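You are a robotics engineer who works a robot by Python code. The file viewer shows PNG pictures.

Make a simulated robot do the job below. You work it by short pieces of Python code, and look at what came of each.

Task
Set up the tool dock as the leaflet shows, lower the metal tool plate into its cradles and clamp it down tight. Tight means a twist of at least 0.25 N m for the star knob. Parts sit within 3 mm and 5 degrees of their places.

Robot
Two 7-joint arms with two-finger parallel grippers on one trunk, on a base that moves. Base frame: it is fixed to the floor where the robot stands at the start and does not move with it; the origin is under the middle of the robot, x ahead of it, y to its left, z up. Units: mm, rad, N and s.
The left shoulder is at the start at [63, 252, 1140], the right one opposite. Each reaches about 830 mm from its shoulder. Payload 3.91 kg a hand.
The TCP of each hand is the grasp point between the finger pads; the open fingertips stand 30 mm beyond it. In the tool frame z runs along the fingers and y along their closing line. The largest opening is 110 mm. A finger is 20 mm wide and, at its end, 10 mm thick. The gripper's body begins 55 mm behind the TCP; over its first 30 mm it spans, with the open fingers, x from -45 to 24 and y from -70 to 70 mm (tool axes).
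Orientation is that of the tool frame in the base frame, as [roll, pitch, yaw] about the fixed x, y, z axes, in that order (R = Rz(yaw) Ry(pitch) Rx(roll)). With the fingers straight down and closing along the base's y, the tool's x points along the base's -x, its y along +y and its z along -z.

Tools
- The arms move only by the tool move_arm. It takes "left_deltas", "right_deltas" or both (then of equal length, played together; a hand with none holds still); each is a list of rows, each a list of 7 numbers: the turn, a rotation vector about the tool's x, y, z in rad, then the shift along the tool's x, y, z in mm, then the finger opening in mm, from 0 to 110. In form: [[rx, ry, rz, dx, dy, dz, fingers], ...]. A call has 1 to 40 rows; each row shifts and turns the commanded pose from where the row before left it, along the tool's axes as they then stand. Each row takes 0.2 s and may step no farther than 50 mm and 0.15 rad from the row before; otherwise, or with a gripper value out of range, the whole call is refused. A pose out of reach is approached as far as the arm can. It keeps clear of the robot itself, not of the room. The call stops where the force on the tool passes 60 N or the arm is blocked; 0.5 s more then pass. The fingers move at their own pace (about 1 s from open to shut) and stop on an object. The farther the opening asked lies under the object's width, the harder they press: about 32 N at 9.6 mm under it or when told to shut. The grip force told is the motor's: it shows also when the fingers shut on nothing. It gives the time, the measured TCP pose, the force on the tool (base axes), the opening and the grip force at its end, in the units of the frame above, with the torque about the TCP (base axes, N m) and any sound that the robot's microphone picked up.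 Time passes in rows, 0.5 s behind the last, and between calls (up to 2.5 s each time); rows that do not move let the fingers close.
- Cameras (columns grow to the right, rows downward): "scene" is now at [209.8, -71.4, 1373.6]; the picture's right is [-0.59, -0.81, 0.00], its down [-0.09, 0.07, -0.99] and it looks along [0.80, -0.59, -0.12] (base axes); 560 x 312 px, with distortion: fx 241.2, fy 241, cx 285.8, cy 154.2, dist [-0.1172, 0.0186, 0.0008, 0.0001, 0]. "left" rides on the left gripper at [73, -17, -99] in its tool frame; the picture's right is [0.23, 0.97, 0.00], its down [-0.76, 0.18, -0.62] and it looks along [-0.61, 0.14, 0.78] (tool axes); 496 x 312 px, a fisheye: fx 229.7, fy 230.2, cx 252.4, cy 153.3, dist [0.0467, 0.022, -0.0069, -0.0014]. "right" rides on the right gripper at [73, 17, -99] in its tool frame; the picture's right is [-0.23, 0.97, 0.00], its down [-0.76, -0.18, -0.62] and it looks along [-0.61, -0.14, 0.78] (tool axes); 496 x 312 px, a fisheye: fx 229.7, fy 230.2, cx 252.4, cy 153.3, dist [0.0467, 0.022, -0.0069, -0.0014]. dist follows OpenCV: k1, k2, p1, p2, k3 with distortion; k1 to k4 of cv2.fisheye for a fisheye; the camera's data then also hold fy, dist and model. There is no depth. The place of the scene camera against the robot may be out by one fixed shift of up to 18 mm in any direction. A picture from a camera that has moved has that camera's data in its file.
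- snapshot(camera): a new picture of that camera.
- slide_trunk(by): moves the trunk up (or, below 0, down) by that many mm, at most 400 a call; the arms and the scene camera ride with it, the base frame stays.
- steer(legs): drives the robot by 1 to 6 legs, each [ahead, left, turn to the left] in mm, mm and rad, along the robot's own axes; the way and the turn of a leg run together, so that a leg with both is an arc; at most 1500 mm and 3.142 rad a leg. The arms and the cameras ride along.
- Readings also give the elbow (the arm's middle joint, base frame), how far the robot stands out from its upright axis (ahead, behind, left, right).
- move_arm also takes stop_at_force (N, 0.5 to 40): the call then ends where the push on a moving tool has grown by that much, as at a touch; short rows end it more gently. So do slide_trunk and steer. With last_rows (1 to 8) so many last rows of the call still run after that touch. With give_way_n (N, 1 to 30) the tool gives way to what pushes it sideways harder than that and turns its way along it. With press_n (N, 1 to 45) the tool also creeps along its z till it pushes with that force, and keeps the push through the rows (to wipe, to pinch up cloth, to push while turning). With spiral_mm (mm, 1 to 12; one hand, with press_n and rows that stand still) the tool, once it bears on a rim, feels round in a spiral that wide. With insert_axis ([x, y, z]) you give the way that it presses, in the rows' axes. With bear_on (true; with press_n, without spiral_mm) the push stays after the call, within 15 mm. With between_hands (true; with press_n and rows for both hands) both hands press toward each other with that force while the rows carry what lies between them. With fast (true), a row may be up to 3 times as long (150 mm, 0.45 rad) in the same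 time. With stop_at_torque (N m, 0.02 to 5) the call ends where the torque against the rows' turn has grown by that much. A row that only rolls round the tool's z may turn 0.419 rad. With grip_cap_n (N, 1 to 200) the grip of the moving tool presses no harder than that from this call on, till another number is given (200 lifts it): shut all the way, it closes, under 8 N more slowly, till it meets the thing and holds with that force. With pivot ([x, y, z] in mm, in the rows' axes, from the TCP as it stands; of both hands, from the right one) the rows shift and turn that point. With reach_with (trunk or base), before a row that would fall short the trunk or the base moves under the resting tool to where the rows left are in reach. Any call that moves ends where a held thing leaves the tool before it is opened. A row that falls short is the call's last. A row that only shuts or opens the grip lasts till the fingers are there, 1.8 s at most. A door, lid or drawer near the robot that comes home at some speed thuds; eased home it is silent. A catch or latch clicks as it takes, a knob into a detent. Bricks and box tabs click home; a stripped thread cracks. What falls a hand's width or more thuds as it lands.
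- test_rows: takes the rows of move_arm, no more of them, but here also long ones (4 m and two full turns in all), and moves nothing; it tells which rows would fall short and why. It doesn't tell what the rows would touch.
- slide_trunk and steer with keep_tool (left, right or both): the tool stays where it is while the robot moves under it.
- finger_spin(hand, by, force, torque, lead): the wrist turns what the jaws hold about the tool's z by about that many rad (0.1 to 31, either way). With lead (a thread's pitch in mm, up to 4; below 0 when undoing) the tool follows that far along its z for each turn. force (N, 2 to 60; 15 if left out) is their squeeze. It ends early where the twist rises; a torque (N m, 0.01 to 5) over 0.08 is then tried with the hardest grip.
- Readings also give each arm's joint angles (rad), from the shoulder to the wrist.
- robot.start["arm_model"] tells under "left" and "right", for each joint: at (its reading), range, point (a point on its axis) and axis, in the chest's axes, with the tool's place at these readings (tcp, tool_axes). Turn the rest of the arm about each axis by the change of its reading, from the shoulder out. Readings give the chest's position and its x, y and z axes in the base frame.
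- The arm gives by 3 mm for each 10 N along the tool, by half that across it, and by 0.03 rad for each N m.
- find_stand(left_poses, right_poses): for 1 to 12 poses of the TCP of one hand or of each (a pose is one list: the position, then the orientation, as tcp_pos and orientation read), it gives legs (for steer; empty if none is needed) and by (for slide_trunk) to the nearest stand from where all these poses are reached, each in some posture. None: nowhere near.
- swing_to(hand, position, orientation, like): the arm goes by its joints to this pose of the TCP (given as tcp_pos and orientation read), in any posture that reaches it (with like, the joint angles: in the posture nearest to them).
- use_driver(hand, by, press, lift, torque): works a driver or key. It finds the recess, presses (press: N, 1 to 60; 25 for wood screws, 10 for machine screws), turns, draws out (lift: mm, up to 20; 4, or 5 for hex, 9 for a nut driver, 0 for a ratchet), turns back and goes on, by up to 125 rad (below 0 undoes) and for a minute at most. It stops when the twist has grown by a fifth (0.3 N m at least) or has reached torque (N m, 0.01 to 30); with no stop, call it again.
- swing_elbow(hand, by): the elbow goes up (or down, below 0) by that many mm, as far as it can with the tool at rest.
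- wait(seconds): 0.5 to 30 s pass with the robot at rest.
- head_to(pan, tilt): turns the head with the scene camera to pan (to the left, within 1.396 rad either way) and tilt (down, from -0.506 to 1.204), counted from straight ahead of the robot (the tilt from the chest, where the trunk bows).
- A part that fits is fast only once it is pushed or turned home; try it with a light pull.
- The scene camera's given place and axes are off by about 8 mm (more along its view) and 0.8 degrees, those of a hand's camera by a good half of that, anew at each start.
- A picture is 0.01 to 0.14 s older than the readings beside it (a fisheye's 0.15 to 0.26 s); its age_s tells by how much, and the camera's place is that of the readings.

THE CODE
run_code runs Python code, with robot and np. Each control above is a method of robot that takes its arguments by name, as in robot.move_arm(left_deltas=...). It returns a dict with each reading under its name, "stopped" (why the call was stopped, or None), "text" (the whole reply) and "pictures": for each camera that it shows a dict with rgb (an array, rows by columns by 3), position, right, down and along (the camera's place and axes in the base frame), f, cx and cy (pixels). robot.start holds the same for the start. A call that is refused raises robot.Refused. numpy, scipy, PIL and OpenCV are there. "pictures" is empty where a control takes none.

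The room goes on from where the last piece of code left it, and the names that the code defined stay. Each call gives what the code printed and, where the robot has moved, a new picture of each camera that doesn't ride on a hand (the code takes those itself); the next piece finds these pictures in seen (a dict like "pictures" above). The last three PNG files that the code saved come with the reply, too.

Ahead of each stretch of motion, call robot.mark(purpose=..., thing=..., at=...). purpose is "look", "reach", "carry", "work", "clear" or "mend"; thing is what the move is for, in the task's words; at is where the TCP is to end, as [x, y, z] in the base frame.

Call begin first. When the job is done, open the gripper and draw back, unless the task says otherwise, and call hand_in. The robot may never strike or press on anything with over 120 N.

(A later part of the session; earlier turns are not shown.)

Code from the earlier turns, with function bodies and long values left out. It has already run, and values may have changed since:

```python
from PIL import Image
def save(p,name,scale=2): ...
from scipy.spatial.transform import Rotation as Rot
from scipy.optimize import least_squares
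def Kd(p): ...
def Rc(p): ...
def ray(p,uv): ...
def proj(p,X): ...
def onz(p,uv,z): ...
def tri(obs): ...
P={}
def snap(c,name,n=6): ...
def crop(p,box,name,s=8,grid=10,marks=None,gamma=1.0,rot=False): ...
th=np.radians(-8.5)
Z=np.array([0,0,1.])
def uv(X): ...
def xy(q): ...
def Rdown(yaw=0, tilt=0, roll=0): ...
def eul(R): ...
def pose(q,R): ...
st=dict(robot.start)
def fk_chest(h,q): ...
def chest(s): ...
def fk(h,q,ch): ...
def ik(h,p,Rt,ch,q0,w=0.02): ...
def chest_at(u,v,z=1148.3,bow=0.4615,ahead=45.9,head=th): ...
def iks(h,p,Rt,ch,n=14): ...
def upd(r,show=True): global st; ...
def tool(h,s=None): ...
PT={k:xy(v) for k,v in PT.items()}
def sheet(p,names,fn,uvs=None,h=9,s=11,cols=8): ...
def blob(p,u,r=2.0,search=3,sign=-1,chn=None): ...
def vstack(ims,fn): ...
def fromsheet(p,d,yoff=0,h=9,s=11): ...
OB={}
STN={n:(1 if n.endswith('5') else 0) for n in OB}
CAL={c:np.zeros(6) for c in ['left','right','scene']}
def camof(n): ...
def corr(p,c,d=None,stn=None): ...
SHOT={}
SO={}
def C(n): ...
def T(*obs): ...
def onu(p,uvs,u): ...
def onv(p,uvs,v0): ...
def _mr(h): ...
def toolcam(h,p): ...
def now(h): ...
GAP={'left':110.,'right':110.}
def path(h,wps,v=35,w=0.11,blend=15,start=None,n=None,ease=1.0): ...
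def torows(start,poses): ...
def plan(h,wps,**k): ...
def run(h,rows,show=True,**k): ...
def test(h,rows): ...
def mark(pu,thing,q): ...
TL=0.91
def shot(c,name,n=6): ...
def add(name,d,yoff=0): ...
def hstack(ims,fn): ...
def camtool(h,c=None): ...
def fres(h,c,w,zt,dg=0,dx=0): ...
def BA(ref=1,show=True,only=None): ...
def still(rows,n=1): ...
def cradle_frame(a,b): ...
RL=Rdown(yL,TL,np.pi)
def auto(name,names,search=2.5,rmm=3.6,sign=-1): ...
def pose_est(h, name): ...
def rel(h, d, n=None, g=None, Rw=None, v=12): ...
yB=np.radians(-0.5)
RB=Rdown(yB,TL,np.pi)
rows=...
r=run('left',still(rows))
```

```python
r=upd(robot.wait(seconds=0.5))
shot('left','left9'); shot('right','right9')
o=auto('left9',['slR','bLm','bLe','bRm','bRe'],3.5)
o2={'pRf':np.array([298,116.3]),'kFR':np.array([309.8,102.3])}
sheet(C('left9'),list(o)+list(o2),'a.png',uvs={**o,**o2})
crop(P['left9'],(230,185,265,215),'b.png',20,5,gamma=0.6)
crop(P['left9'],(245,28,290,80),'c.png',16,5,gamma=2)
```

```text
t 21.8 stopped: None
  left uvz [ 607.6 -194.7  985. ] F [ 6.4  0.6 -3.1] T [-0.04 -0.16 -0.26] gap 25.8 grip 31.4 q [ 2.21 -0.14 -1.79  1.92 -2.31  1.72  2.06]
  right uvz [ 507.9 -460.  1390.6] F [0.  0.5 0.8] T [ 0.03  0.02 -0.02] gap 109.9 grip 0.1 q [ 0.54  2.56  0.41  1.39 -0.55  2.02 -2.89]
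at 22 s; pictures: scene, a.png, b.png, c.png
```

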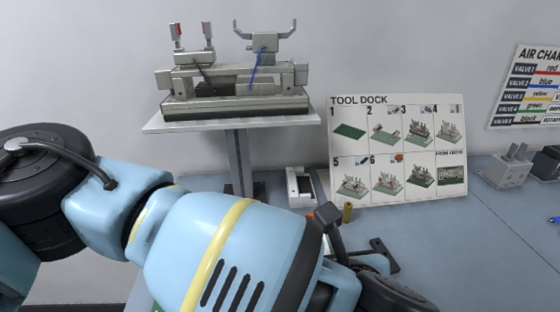

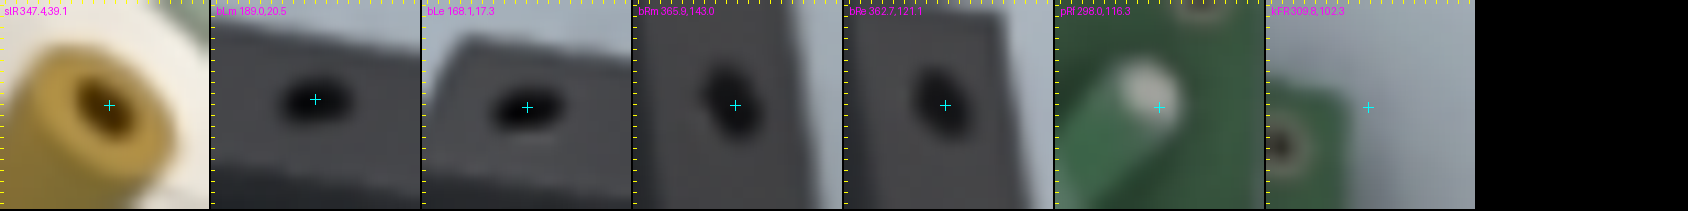

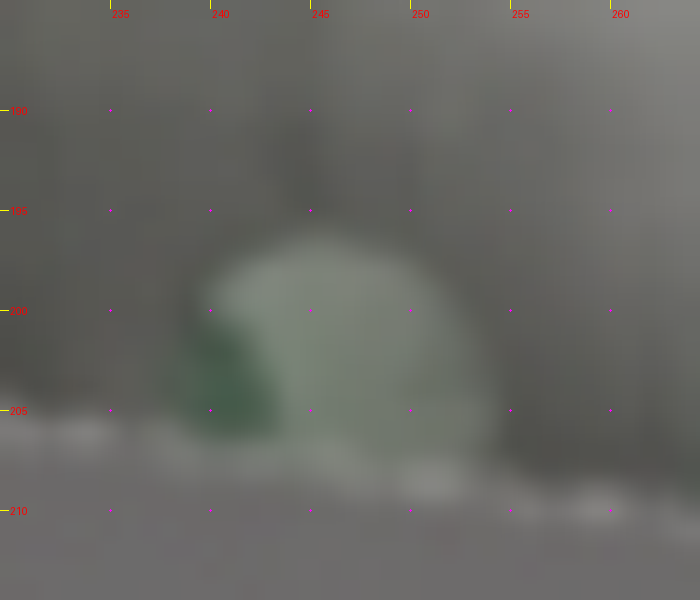

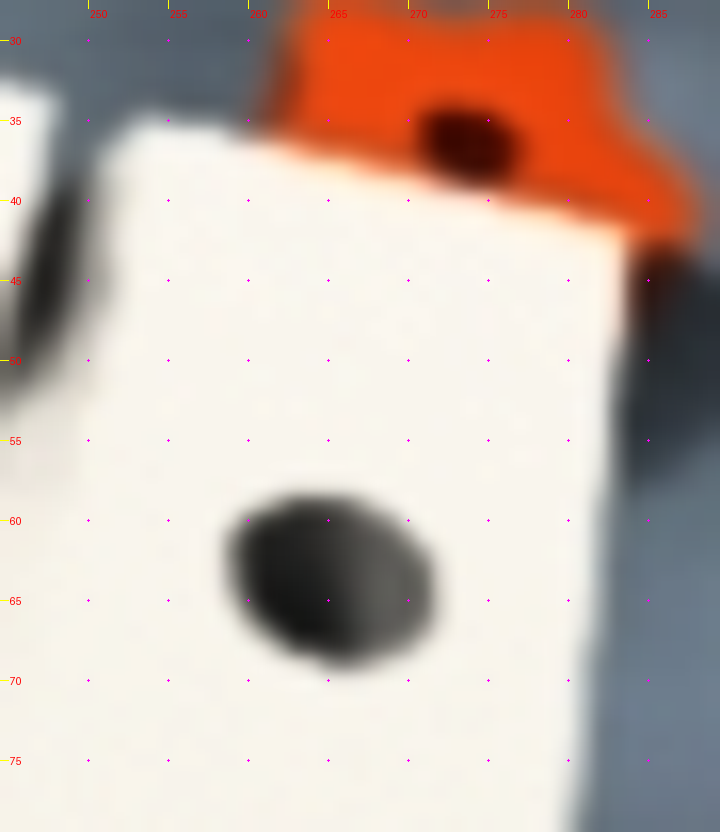

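```python
OB['left9'].update({'pRf':np.array([297.1,115.0]),'kFR':np.array([308.7,101.1]),'knR':np.array([273.8,36.8])})
o=auto('right9',['slR','bLm','bLe','bRm','bRe','knL2'],2)
OB['right9'].update({n:blob(P['right9'],proj(C('right9'),PT[n]),1.5,1.5,sign=1) for n in ['pRn','pRf']})
BA(only=['pRn','pRf','pLn','pLf','kFR','stR','knL2'])
def two_holes(h,uvs,Rt,spacing):
    # holes in the tool frame, given that they lie level when the tool has the world orientation Rt
    ct=camtool(h); v=ray(ct,uvs); up=Rt.T@Z
    d=v/(-(v@up))[:,None]; k=spacing/np.linalg.norm(d[0]-d[1])
    return ct['position']+d*k
sp=np.linalg.norm(PT['pRn']-PT['pRf']); print('spacing',sp)
H=two_holes('left',[(246.3,204.5),(265.1,63.8)],RB,sp)
print(H,'rel uvz',uv(H@RB.T))
ct=camtool('left')
Hc=H.mean(0)
```

```text
left [ 1.39 -1.48 -1.6 ] [ 0.38 -0.08  0.25] sd [0.31 0.69 1.14] [0.07 0.06 0.08]
right [ 2.6  -6.17  4.23] [-0.15  0.1  -0.07] sd [0.36 0.81 1.15] [0.1  0.09 0.09]
scene [ 4.18 11.55 -5.12] [ 0.46 -0.8  -0.51] sd [1.   1.06 1.13] [0.08 0.09 0.07]
{0: (array([0.75, 0.33]), np.float64(-0.05)), 1: (array([0., 0.]), np.float64(0.0))} finger [ 9.41 27.11  0.2 ]
scene1 rms 0.20 [-0.94 -0.19  0.88] [-0.06  0.   -0.02] []
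left6 rms 0.15 [ 1.29 -0.35 -1.34] [0.02 0.03 0.09] []
scene7 rms 0.12 [-0.   -0.02 -0.13] [0. 0. 0.] []
left7 rms 0.22 [-2.23 -1.3   1.65] [-0.06  0.04 -0.03] []
left9 rms 0.12 [ 1.14 -0.77 -0.04] [-0.02 -0.07 -0.07] []
right9 rms 0.36 [-0.31 -0.48 -0.44] [-0.09  0.11 -0.03] []
pRn [ 590.9 -251.1  896.1] [0.8 0.6 1.3]
pRf [ 680.9 -252.   896.1] [0.8 0.6 1.3]
pLn [594.1  83.1 896.2] [0.9 0.6 1.3]
pLf [684.2  82.5 896. ] [0.9 0.5 1.3]
stR [ 555.  -171.9  953.6] [0.8 0.6 1.3]
kFR [ 715.8 -275.3  870.3] [0.9 0.6 1.3]
knL2 [751.7  88.8 885.1] [1.2 0.9 1.3]
spacing 90.01319192557655
[[-20.33   2.68 -20.58]
 [ 34.92   2.1   50.49]] rel uvz [[-28.74  -2.43  -3.42]
 [ 61.27  -2.64  -3.42]]
at 22 s; pictures: none, as the robot has not moved
```

```python
p,Rm=pose_est('left','left9'); print(uv(p),np.degrees(Rot.from_matrix(Rm@RB.T).as_rotvec()))
RB2=Rdown(np.radians(-0.83),TL,np.pi)
tgt=(PT['pRn']+PT['pRf'])/2-RB2@Hc; tgt=uv(tgt); print(tgt)
pn,Rn=now('left'); print(uv(pn))
rows=plan('left',[([622,-197,985],RB2),([tgt[0]+2,tgt[1],975],RB2),([tgt[0]+2,tgt[1],946],RB2)],v=18,blend=8,start=(p,RB))
r=run('left',still(rows))
shot('left','left10'); shot('right','right10')
crop(P['left10'],(120,0,400,230),'a.png',5,10,marks=proj(C('left10'),[PT[n] for n in PT if n!='_f']))
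crop(P['right10'],(290,0,420,130),'b.png',9,10,marks=proj(C('right10'),[PT[n] for n in ['pRn','pRf']]))
```

```text
[ 609.32 -195.09  985.26] [ 0.04 -0.37 -0.46]
[ 619.65 -248.88  899.52]
[ 607.75 -194.59  985.13]
t 24.1 stopped: None
  >> left joints allow a turn about the tool's z of: [0.0, -1.396]
  left uvz [ 615.4 -249.8  945.8] F [ 0.1 -0.4 -3.5] T [-0.07  0.07  0.  ] gap 25.8 grip 31.9 q [ 2.02 -0.28 -1.78  1.67 -2.45  1.72  1.96]
  right uvz [ 506.7 -461.1 1388.9] F [ 0.   0.5 -0.2] T [-0.02 -0.03  0.04] gap 109.9 grip 0.0 q [ 0.55  2.57  0.41  1.38 -0.55  2.02 -2.89]
at 24 s; pictures: scene, a.png, b.png
```

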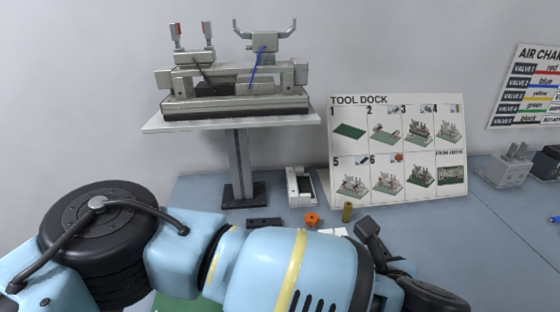

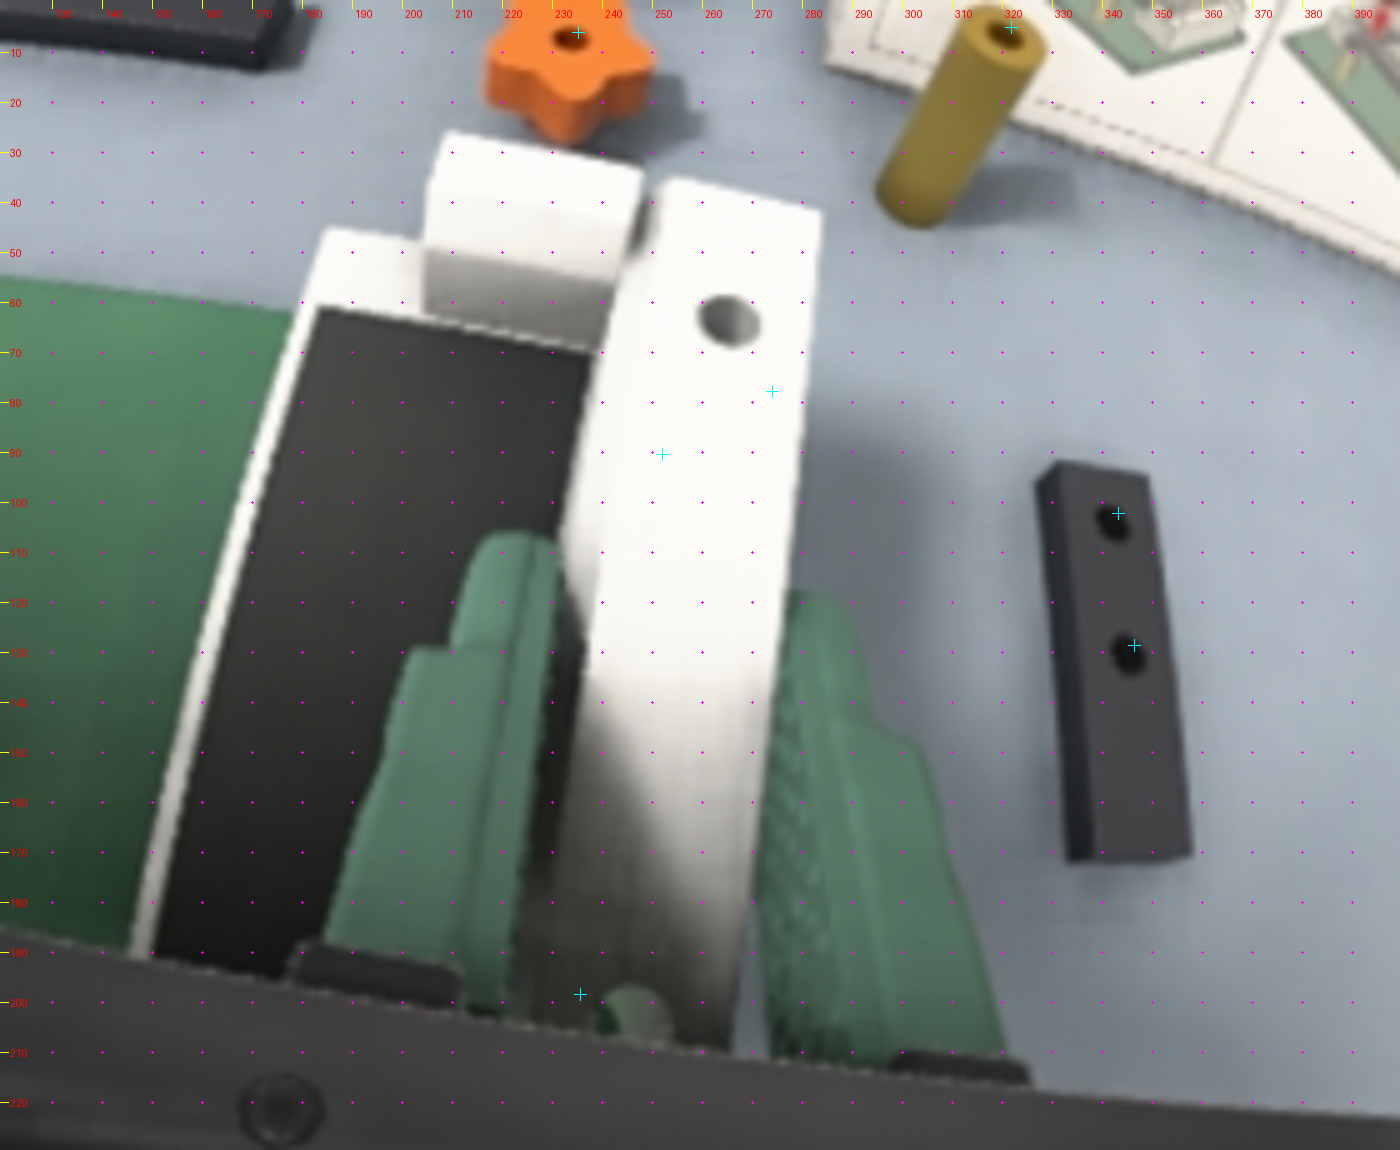

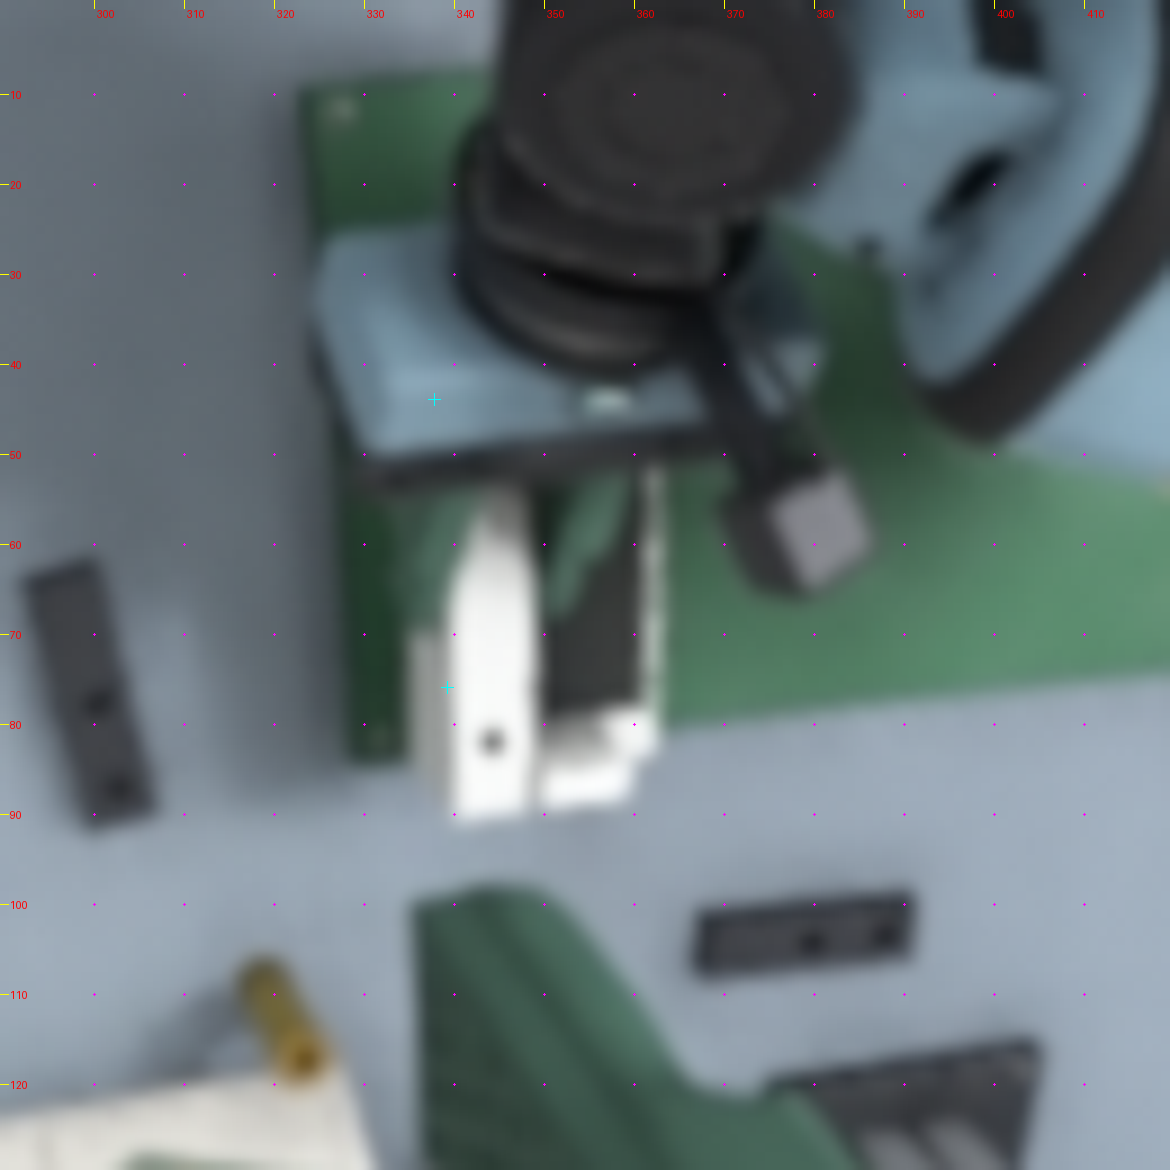

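```python
o=auto('left10',['slR','knR','bRm','bRe'],3)
sheet(C('left10'),list(o),'a.png',uvs=o)
BA(only=['pRn','pRf'])
def holes_err(h,name,H,pins):
    p,Rm=pose_est(h,name); W=uv(H@Rm.T+p); Q=uv([PT[n] for n in pins]); d=Q-W
    print('tool',uv(p),'holes',W.round(2).tolist(),'need',d.round(2).tolist())
    yaw=np.arctan2(*(Q[1]-Q[0])[[1,0]])-np.arctan2(*(W[1]-W[0])[[1,0]]); print('yaw need',np.degrees(yaw))
    return d.mean(0),yaw,Rm
H=two_holes('left',[(246.3,204.5),(265.1,63.8)],RB,sp)
d,yaw,Rm=holes_err('left','left10',H,['pRn','pRf']); print(np.degrees(uv(Rot.from_matrix(Rm@RB.T).as_rotvec())))
```

```text
left [ 1.38 -1.85 -1.3 ] [ 0.35 -0.08  0.32] sd [0.31 0.67 1.13] [0.07 0.06 0.08]
right [ 2.61 -6.4   4.5 ] [-0.11  0.09 -0.02] sd [0.36 0.8  1.14] [0.1  0.09 0.09]
scene [ 3.88 11.77 -5.07] [ 0.44 -0.77 -0.47] sd [0.99 1.04 1.12] [0.08 0.09 0.07]
{0: (array([0.83, 0.68]), np.float64(-0.06)), 1: (array([0., 0.]), np.float64(0.0))} finger [ 9.42 27.63  0.24]
left6 rms 0.16 [ 1.   -0.24 -1.42] [0.02 0.04 0.08] []
scene7 rms 0.12 [-0.03  0.03 -0.14] [0.01 0.01 0.  ] []
left7 rms 0.22 [-2.47 -1.32  1.56] [-0.06  0.05 -0.03] []
left9 rms 0.11 [ 0.67 -0.44 -0.1 ] [-0.   -0.05 -0.07] []
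right9 rms 0.37 [-0.36 -0.43 -0.46] [-0.09  0.12 -0.03] []
left10 rms 0.12 [ 1.25 -0.86  0.17] [-0.04 -0.05 -0.01] []
pRn [ 590.6 -250.7  895.7] [0.8 0.6 1.2]
pRf [ 680.6 -251.7  895.8] [0.8 0.6 1.2]
tool [ 616.59 -250.84  946.52] holes [[588.2, -253.11, 942.96], [678.21, -253.78, 942.69]] need [[2.36, 2.4, -47.21], [2.36, 2.08, -46.94]]
yaw need -0.20183384363627607
[-0.12  0.17 -0.22]
at 24 s; pictures: a.png
```

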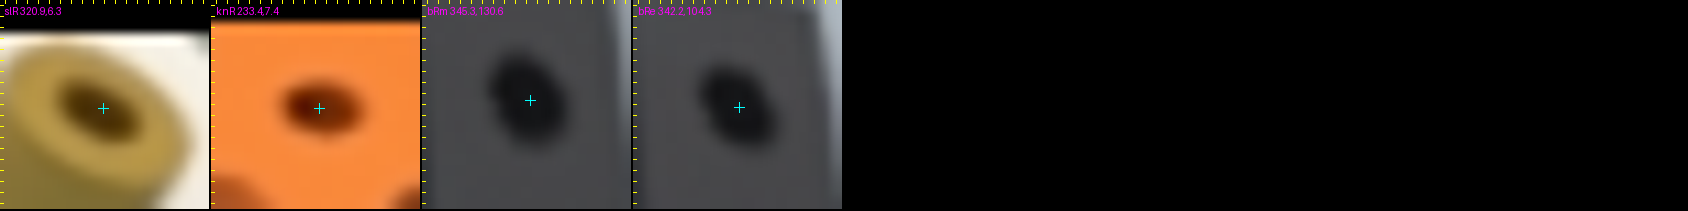

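```python
rows=rel('left',[2.4,2.2,-5],n=1,Rw=[0,0,np.radians(-0.12)])+rel('left',[0,0,-34],n=9)
r=run('left',rows,stop_at_force=5)
```

```text
t 26.7 stopped: stopped in row 10 (left hand): the force on the tool changed by as much as was asked; the commanded pose now lies on the row's line, as far along as the tool got
  >> left joints allow a turn about the tool's z of: [0.0, -1.222]
  >> stopped in row 10 (left hand): the force on the tool changed by as much as was asked; the commanded pose now lies on the row's line, as far along as the tool got
  left uvz [ 617.8 -247.2  915. ] F [-0.7 -0.5 -2.2] T [-0.02 -0.02  0.05] gap 25.8 grip 31.8 q [ 1.97 -0.28 -1.84  1.64 -2.5   1.69  1.98]
  right uvz [ 506.5 -461.2 1388.8] F [ 0.3  0.3 -0.3] T [-0.03  0.01 -0.01] gap 109.9 grip 0.1 q [ 0.55  2.57  0.41  1.38 -0.55  2.02 -2.89]
at 27 s; pictures: scene
```

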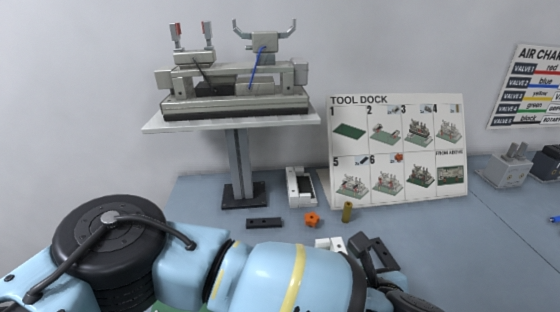

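```python
shot('left','left11'); shot('right','right11')
o=auto('left11',['bRm','bRe'],3.5)
crop(P['left11'],(120,0,400,230),'a.png',5,10,marks=proj(C('left11'),[PT[n] for n in PT if n!='_f']))
def locate(name,verbose=True):
    ns=list(OB[name]); c=CAL[camof(name)]
    def f(d):
        q=corr(P[name],c,d,SO.get(STN[name]))
        return np.r_[((np.atleast_2d(proj(q,[PT[n] for n in ns]))-np.array([OB[name][n] for n in ns]))/0.3).ravel(),d/np.array([1.2]*3+[.0015]*3)]
    s=least_squares(f,np.zeros(6),x_scale=[1,1,1,.002,.002,.002]); SHOT[name]=s.x
    if verbose: print(name,'shift',uv(s.x[:3]),np.degrees(s.x[3:]),'res',(s.fun[:-6]*0.3).round(1))
locate('left11'); holes_err('left','left11',H,['pRn','pRf'])
```

```text
left11 shift [ 0.44  0.86 -0.33] [ 0.02 -0.01  0.01] res [-0.1  0.   0.  -0. ]
tool [ 619.51 -248.22  914.27] holes [[591.14, -250.52, 910.62], [681.15, -251.08, 910.58]] need [[-0.57, -0.2, -14.88], [-0.58, -0.62, -14.83]]
yaw need -0.26696309970791376
at 27 s; pictures: a.png
```

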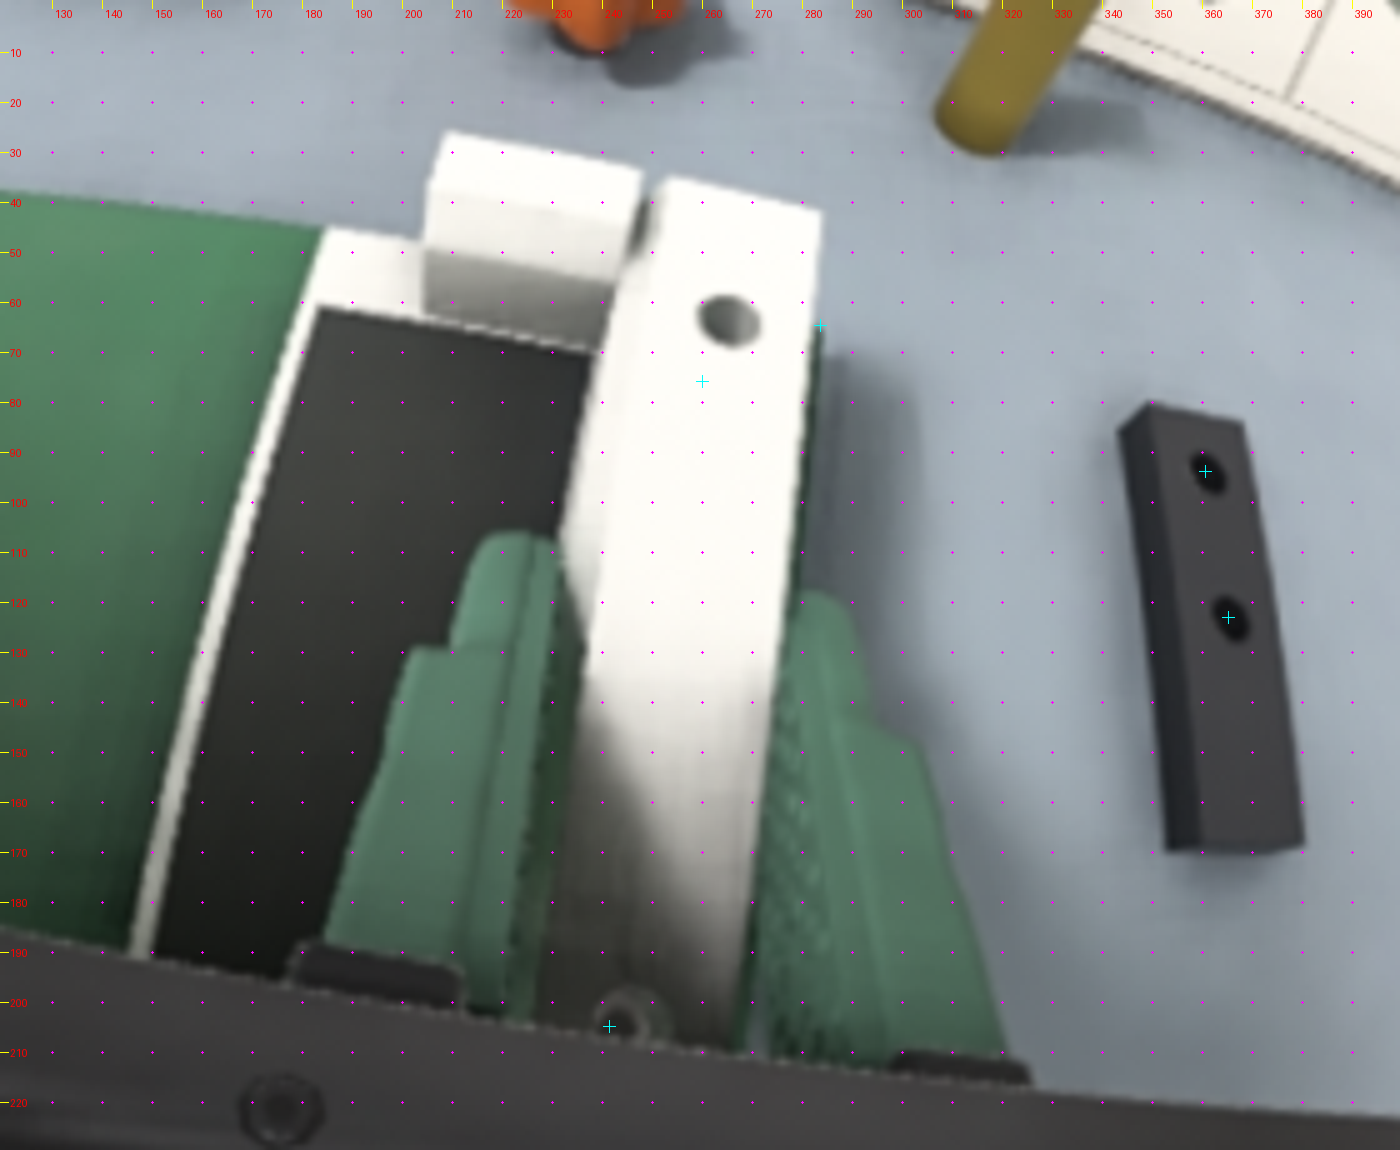

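```python
r=run('left',rel('left',[0,0,-6],n=3),stop_at_force=10)
shot('left','left12'); auto('left12',['bRm','bRe'],3.5); locate('left12'); holes_err('left','left12',H,['pRn','pRf'])
```

```text
t 28.1 stopped: stopped in row 3 (left hand): the force on the tool changed by as much as was asked; the commanded pose now lies on the row's line, as far along as the tool got
  >> left joints allow a turn about the tool's z of: [0.0, -1.222]
  >> stopped in row 3 (left hand): the force on the tool changed by as much as was asked; the commanded pose now lies on the row's line, as far along as the tool got
  left uvz [ 617.8 -247.2  914.9] F [-2.2  0.1 -2.9] T [-0.03  0.03  0.01] gap 25.8 grip 32.2 q [ 1.97 -0.28 -1.84  1.64 -2.5   1.69  1.98]
  right uvz [ 506.5 -461.1 1388.9] F [ 0.3 -0.9 -0.7] T [-0.01  0.02 -0.01] gap 109.9 grip 0.1 q [ 0.55  2.57  0.41  1.38 -0.55  2.02 -2.89]
left12 shift [0.35 0.   0.03] [-0.   -0.01  0.  ] res [-0.1 -0.1  0.1  0. ]
tool [ 618.63 -247.73  915.01] holes [[590.26, -250.06, 911.3], [680.27, -250.51, 911.48]] need [[0.3, -0.66, -15.55], [0.3, -1.19, -15.72]]
yaw need -0.3345720484860409
at 28 s; pictures: scene
```

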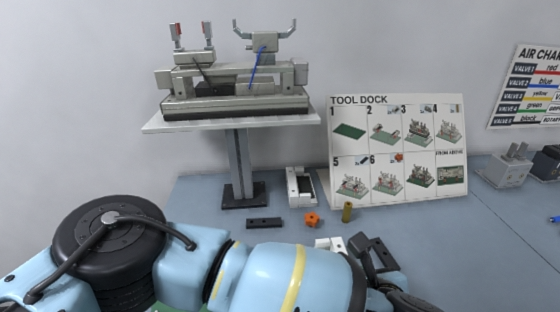

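```python
def Rtop(camdir,lean=0):
    # fingers down, the tool's +x (camera side) points to the angle camdir (0 = away, 90 = left)
    return Rdown(np.radians(camdir)+np.pi,0,0)
print(uv(Rtop(90).T))
pk=pose([907,-104,1235],Rtop(90)); pk2=pose([907,-104,1320],Rtop(90)); pl=pose([636,-48,995],Rtop(-90))
print(robot.find_stand(left_poses=[pk,pk2])['text'])
print(robot.find_stand(left_poses=[pk,pk2,pl])['text'])
print(robot.find_stand(right_poses=[pk,pk2])['text'])
for ub,vb,hd in [(200,-220,-35),(230,-230,-35),(230,-230,-45),(260,-260,-30)]:
    ch=chest_at(ub,vb,head=th+np.radians(hd))
    for tp in [[907,-104,1235],[907,-104,1320]]:
        q,e,er=ik('left',xy(tp),Rtop(90),ch,np.array([2.6,0.3,-2.3,0.9,-0.8,1.8,1.0]),w=0.003); print(ub,vb,hd,q,round(e,1),round(er,3),uv(fk('left',q,ch)[2][[1,3]]).round().tolist())
```

```text
[[-0.  1.  0.]
 [ 1.  0.  0.]
 [ 0.  0. -1.]]
legs: [[225.0, -150.0, 0.0], [0.0, 0.0, -0.262]]
by: 100.0
legs: [[75.0, -300.0, 0.0], [0.0, 0.0, -1.047]]
by: 100.0
legs: [[75.0, 0.0, 0.0], [0.0, 0.0, 1.047]]
by: 100.0
200 -220 -35 [ 2.94  0.85 -2.26  1.03 -1.12  1.9   2.23] 0.0 0.0 [[397.0, -50.0, 1139.0], [664.0, 50.0, 1314.0]]
200 -220 -35 [ 2.94  0.56 -2.54  0.54 -0.89  1.98  1.94] 15.1 0.043 [[397.0, -50.0, 1139.0], [653.0, -31.0, 1353.0]]
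230 -230 -35 [ 2.94  0.98 -2.09  1.21 -1.21  1.98  2.36] 0.3 0.001 [[427.0, -60.0, 1139.0], [691.0, 74.0, 1293.0]]
230 -230 -35 [ 2.94  0.86 -2.    0.98 -1.25  1.98  2.27] 31.7 0.142 [[427.0, -60.0, 1139.0], [690.0, 41.0, 1319.0]]
230 -230 -45 [ 2.94  1.35 -1.86  1.46 -1.43  1.98  2.48] 42.1 0.21 [[453.0, -97.0, 1139.0], [727.0, 79.0, 1214.0]]
230 -230 -45 [ 2.94  1.24 -1.71  1.31 -1.47  1.98  2.44] 62.3 0.362 [[453.0, -97.0, 1139.0], [731.0, 58.0, 1243.0]]
260 -260 -30 [ 2.94  0.96 -2.07  1.29 -1.17  1.96  2.38] 0.0 0.0 [[441.0, -74.0, 1139.0], [693.0, 79.0, 1297.0]]
260 -260 -30 [ 2.94  0.87 -1.96  1.09 -1.21  1.98  2.31] 28.3 0.143 [[441.0, -74.0, 1139.0], [693.0, 53.0, 1319.0]]
at 28 s; pictures: scene
```

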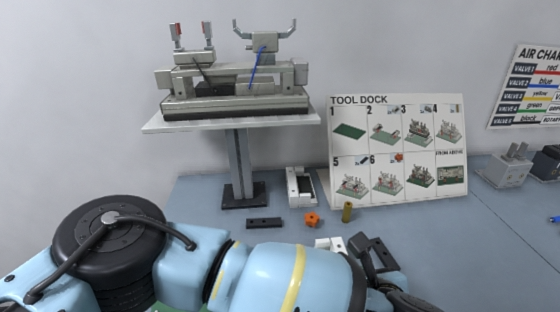

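```python
p0=uv(now('left')[0])
for cd,park in [(90,[640,260,1110]),(60,[640,260,1110]),(30,[640,260,1110])]:
    rows=[[0,0,0,0,0,0,50]]; GAP['left']=50
    rows+=plan('left',[(p0+[0,0,40],None,50),(p0+[15,10,95],None,60),([660,0,1060],Rdown(0,0.45,np.pi),90),(park,Rtop(cd),110)],v=45,w=0.14)
    GAP['left']=0
    test('left',rows)
    q,e,er=ik('left',xy(park),Rtop(cd),chest(st),np.array([2.4,0.85,-1.9,1.9,-1.5,1.4,2])); print(q,e,er)
```

```text
22 rows: every row is in reach
[ 2.64  1.05 -1.85  1.79 -1.23  1.75  2.29] 0.0069362811404078345 3.8899094689736786e-05
19 rows: every row is in reach
[ 2.6   1.05 -1.81  1.79 -1.25  1.77  1.77] 0.007517961648247089 4.6741745655169336e-05
17 rows: every row is in reach
[ 2.57  1.06 -1.77  1.79 -1.26  1.78  1.26] 0.01244195167709388 9.438117288710545e-05
at 28 s; pictures: scene
```

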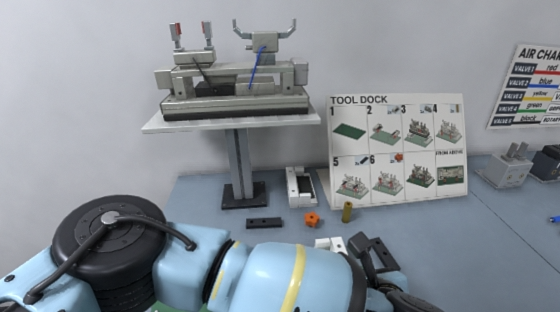

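```python
park=[640,260,1110]
mark('clear','left cradle',park)
rows=[[0,0,0,0,0,0,50]]; GAP['left']=50
rows+=plan('left',[(p0+[0,0,40],None,50),(p0+[15,10,95],None,60),([660,0,1060],Rdown(0,0.45,np.pi),90),(park,Rtop(90),110)],v=45,w=0.14)
r=run('left',still(rows))
shot('left','left13'); shot('scene','scene13'); shot('right','right13')
save(P['left13'],'a.png',3); crop(P['scene13'],(130,160,420,312),'b.png',5,10)
```

```text
t 33.5 stopped: None
  >> left joints allow a turn about the tool's z of: [5.236, -0.698]
  left uvz [ 643.7  260.5 1110.7] F [ 0.4 -0.5  0.5] T [-0.04 -0.02  0.01] gap 108.8 grip 0.0 q [ 2.31  1.05 -1.42  1.78 -1.35  1.92  2.33]
  right uvz [ 506.5 -461.1 1388.9] F [ 0.8  0.2 -0.5] T [-0.    0.01 -0.01] gap 109.9 grip 0.1 q [ 0.54  2.56  0.41  1.38 -0.55  2.02 -2.88]
at 34 s; pictures: scene, a.png, b.png
```

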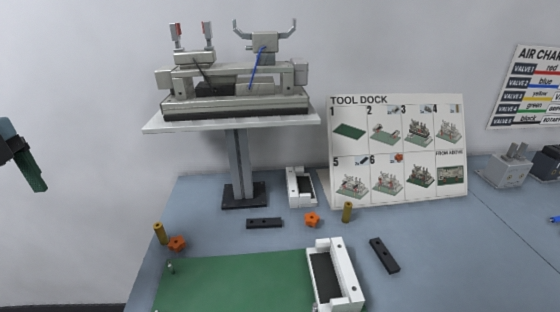

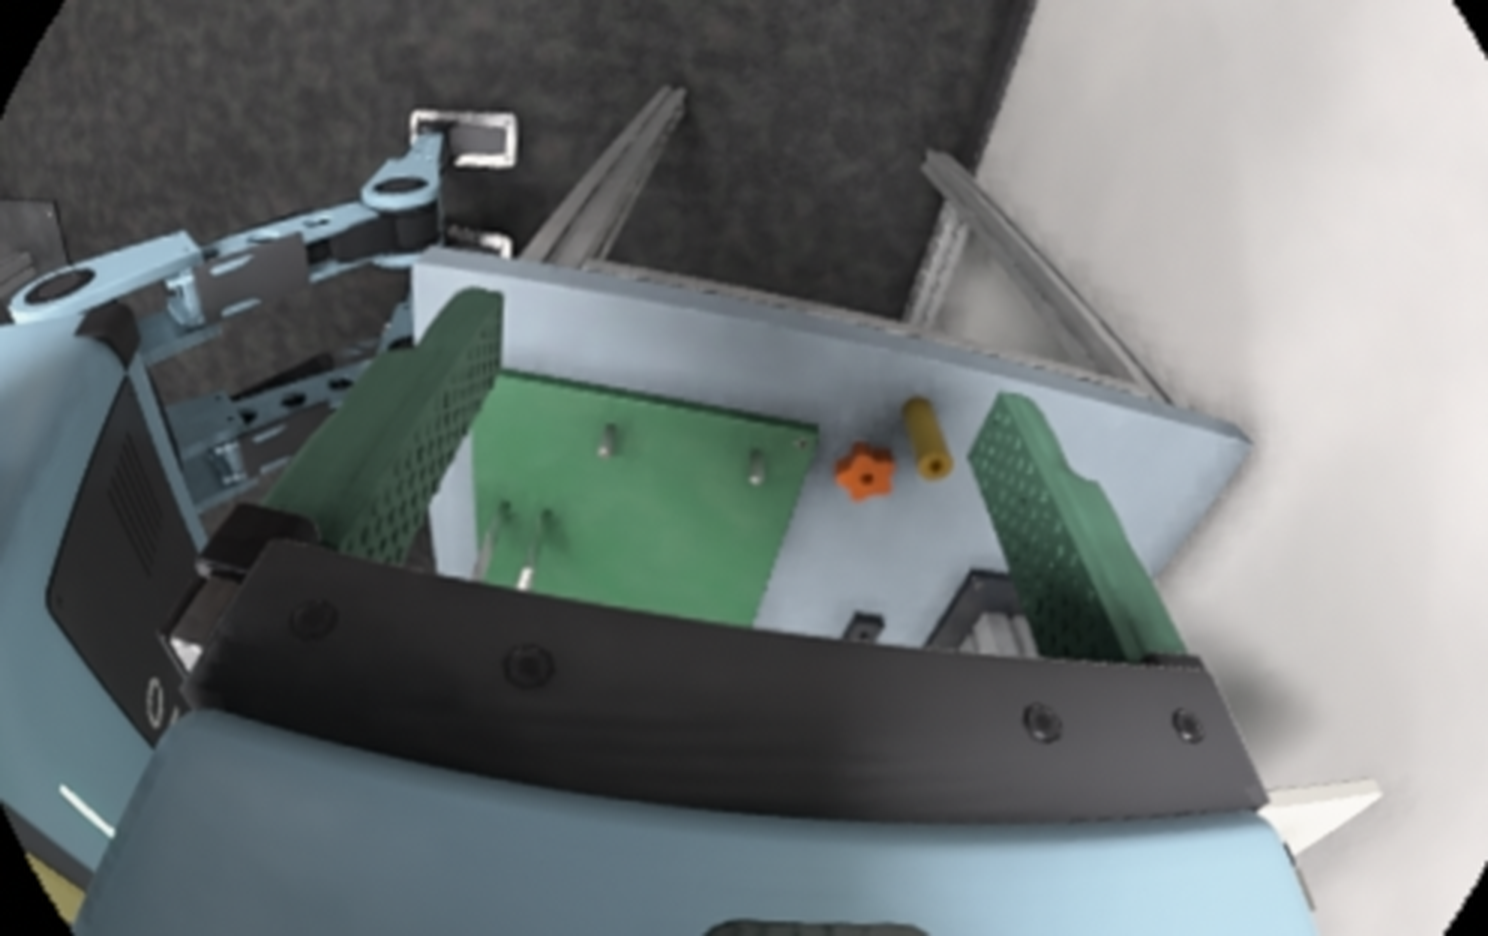

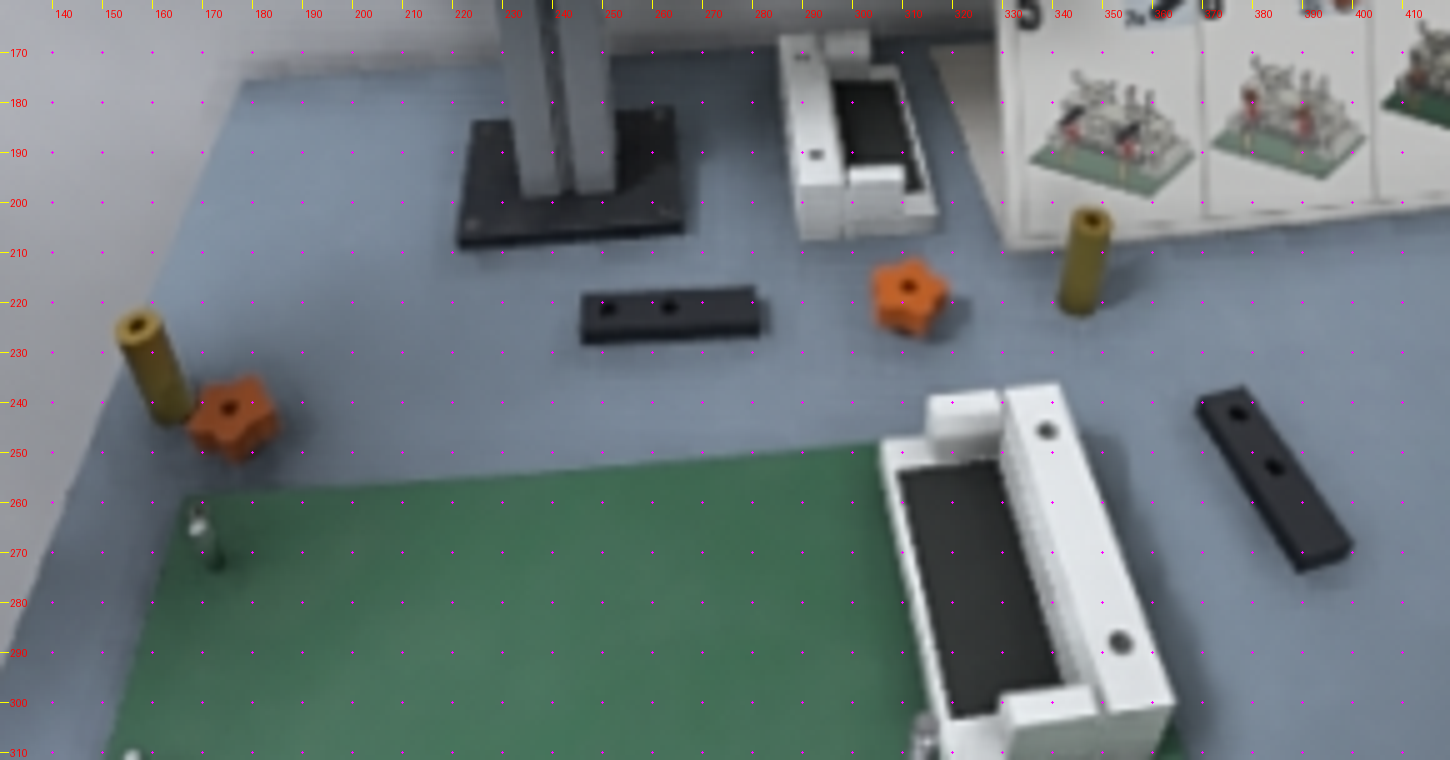

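```python
o=auto('left13',['slL','knL2','bLe'],3)
o2={n:blob(P['left13'],proj(C('left13'),PT[n]),2,3,sign=1) for n in ['pLn','pLf']}
sheet(C('left13'),list(o)+list(o2)+['kFL','stL'],'a.png',uvs={**o,**o2})
auto('scene13',['slL','slR','knR','knL2','bLm','bLe','bRm','bRe','cR1'],2)
c,yR=cradle_frame('cR1','cR2'); print(c,np.degrees(yR))
RR=Rdown(yR,TL,np.pi)
tp=[610,-330,1080]; Rt=Rdown(0,0.75,np.pi)
q,e,er=ik('right',xy(tp),Rt,chest(st),np.array([2.1,0.7,-1.6,2.1,-2.3,1.4,1.5])); print(q,e,er,uv(fk('right',q,chest(st))[2][3]))
q0=np.array(st['right_joint angles'])
for t in np.linspace(0,1,8):
    a=fk('right',q0+(q-q0)*t,chest(st)); print(uv(a[0]).round(),uv(a[2][3]).round())
```

```text
[ 923.39 -191.31  898.05] -2.6892316054105434
[ 2.27  1.11 -1.45  2.48 -1.97  1.55  1.37] 5.096162913775348 0.022336291232535537 [ 411.46 -625.14 1178.96]
[ 506. -460. 1390.] [ 246. -514. 1422.]
[ 473. -568. 1333.] [ 193. -575. 1371.]
[ 463. -629. 1247.] [ 170. -624. 1302.]
[ 485. -636. 1159.] [ 181. -657. 1231.]
[ 531. -595. 1094.] [ 222. -674. 1174.]
[ 581. -519. 1065.] [ 285. -673. 1143.]
[ 613. -424. 1067.] [ 353. -656. 1145.]
[ 615. -330. 1082.] [ 411. -625. 1179.]
at 34 s; pictures: a.png
```

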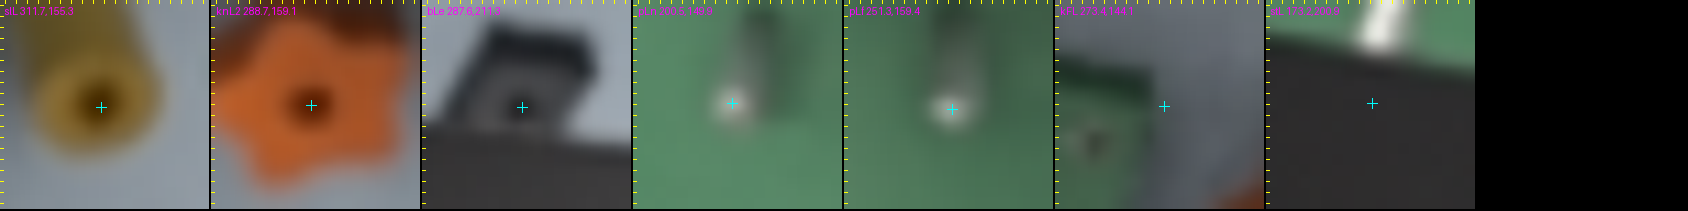

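```python
OB['left13'].update({'pLn':o2['pLn']+[0.3,0],'pLf':o2['pLf']+[0.2,0],'kFL':np.array([272.3,144.2])})
tp=[690,-250,1040]; Rt=Rdown(yR,0.85,np.pi)
q,e,er=ik('right',xy(tp),Rt,chest(st),np.array([2.1,0.7,-1.6,2.1,-2.3,1.4,1.5])); print(q,e,er)
print([uv(fk('right',q0+(q-q0)*t,chest(st))[0]).round().tolist() for t in np.linspace(0,1,8)])
mark('reach','right cradle',[905,-193,905])
r=upd(robot.swing_to(hand='right',position=[float(a) for a in xy(tp)],orientation=[float(a) for a in eul(Rt)],like=[float(a) for a in q]))
shot('right','right14'); save(P['right14'],'a.png',3)
BA(only=['cR1','cR2','pLn','pLf','kFL'])
```

```text
[ 2.16  0.76 -1.6   2.27 -2.32  1.55  1.57] 0.004381823412695072 2.196666331153698e-05
[[506.0, -460.0, 1390.0], [481.0, -591.0, 1320.0], [481.0, -661.0, 1211.0], [519.0, -661.0, 1102.0], [585.0, -601.0, 1027.0], [651.0, -498.0, 1000.0], [692.0, -374.0, 1012.0], [690.0, -250.0, 1040.0]]
t 39.7 stopped: None
  left uvz [ 643.4  260.5 1110.4] F [ 0.6 -0.3 -0.1] T [-0.    0.02  0.03] gap 108.8 grip 0.0 q [ 2.34  1.05 -1.45  1.77 -1.34  1.91  2.33]
  right uvz [ 689.9 -250.  1040.5] F [0.1 0.5 0.1] T [-0.04 -0.01 -0.02] gap 109.9 grip 0.1 q [ 2.1   0.76 -1.53  2.27 -2.33  1.6   1.54]
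left [ 1.37 -1.73 -1.3 ] [ 0.37 -0.07  0.29] sd [0.3  0.55 1.  ] [0.07 0.06 0.07]
right [ 2.6  -6.29  4.29] [-0.11  0.09 -0.03] sd [0.36 0.7  1.05] [0.1  0.09 0.08]
scene [ 3.88 11.75 -5.28] [ 0.44 -0.76 -0.48] sd [0.96 0.97 1.01] [0.08 0.09 0.06]
{0: (array([0.5 , 0.72]), np.float64(-0.06)), 1: (array([0., 0.]), np.float64(0.0))} finger [ 9.42 27.47  0.24]
right9 rms 0.37 [-0.41 -0.47 -0.44] [-0.09  0.12 -0.04] []
left10 rms 0.12 [ 1.12 -0.96  0.24] [-0.04 -0.05 -0.02] []
left11 rms 0.04 [ 0.37  0.56 -0.25] [ 0.03 -0.01  0.02] []
left12 rms 0.05 [ 0.15 -0.13  0.11] [-0.01 -0.01  0.  ] []
left13 rms 0.24 [ 0.44 -0.24 -0.51] [ 0.02 -0.    0.05] []
scene13 rms 0.11 [-0.02  0.01 -0.14] [ 0.01  0.01 -0.  ] []
cR1 [ 878.3 -189.2  898.1] [0.8 0.6 1.1]
cR2 [ 968.3 -193.5  898.1] [0.9 0.7 1.1]
pLn [593.7  83.6 895.8] [0.7 0.6 1. ]
pLf [683.8  82.7 895.8] [0.7 0.5 1. ]
kFL [718.5 105.1 870.2] [0.7 0.5 1.1]
at 40 s; pictures: scene, a.png
```

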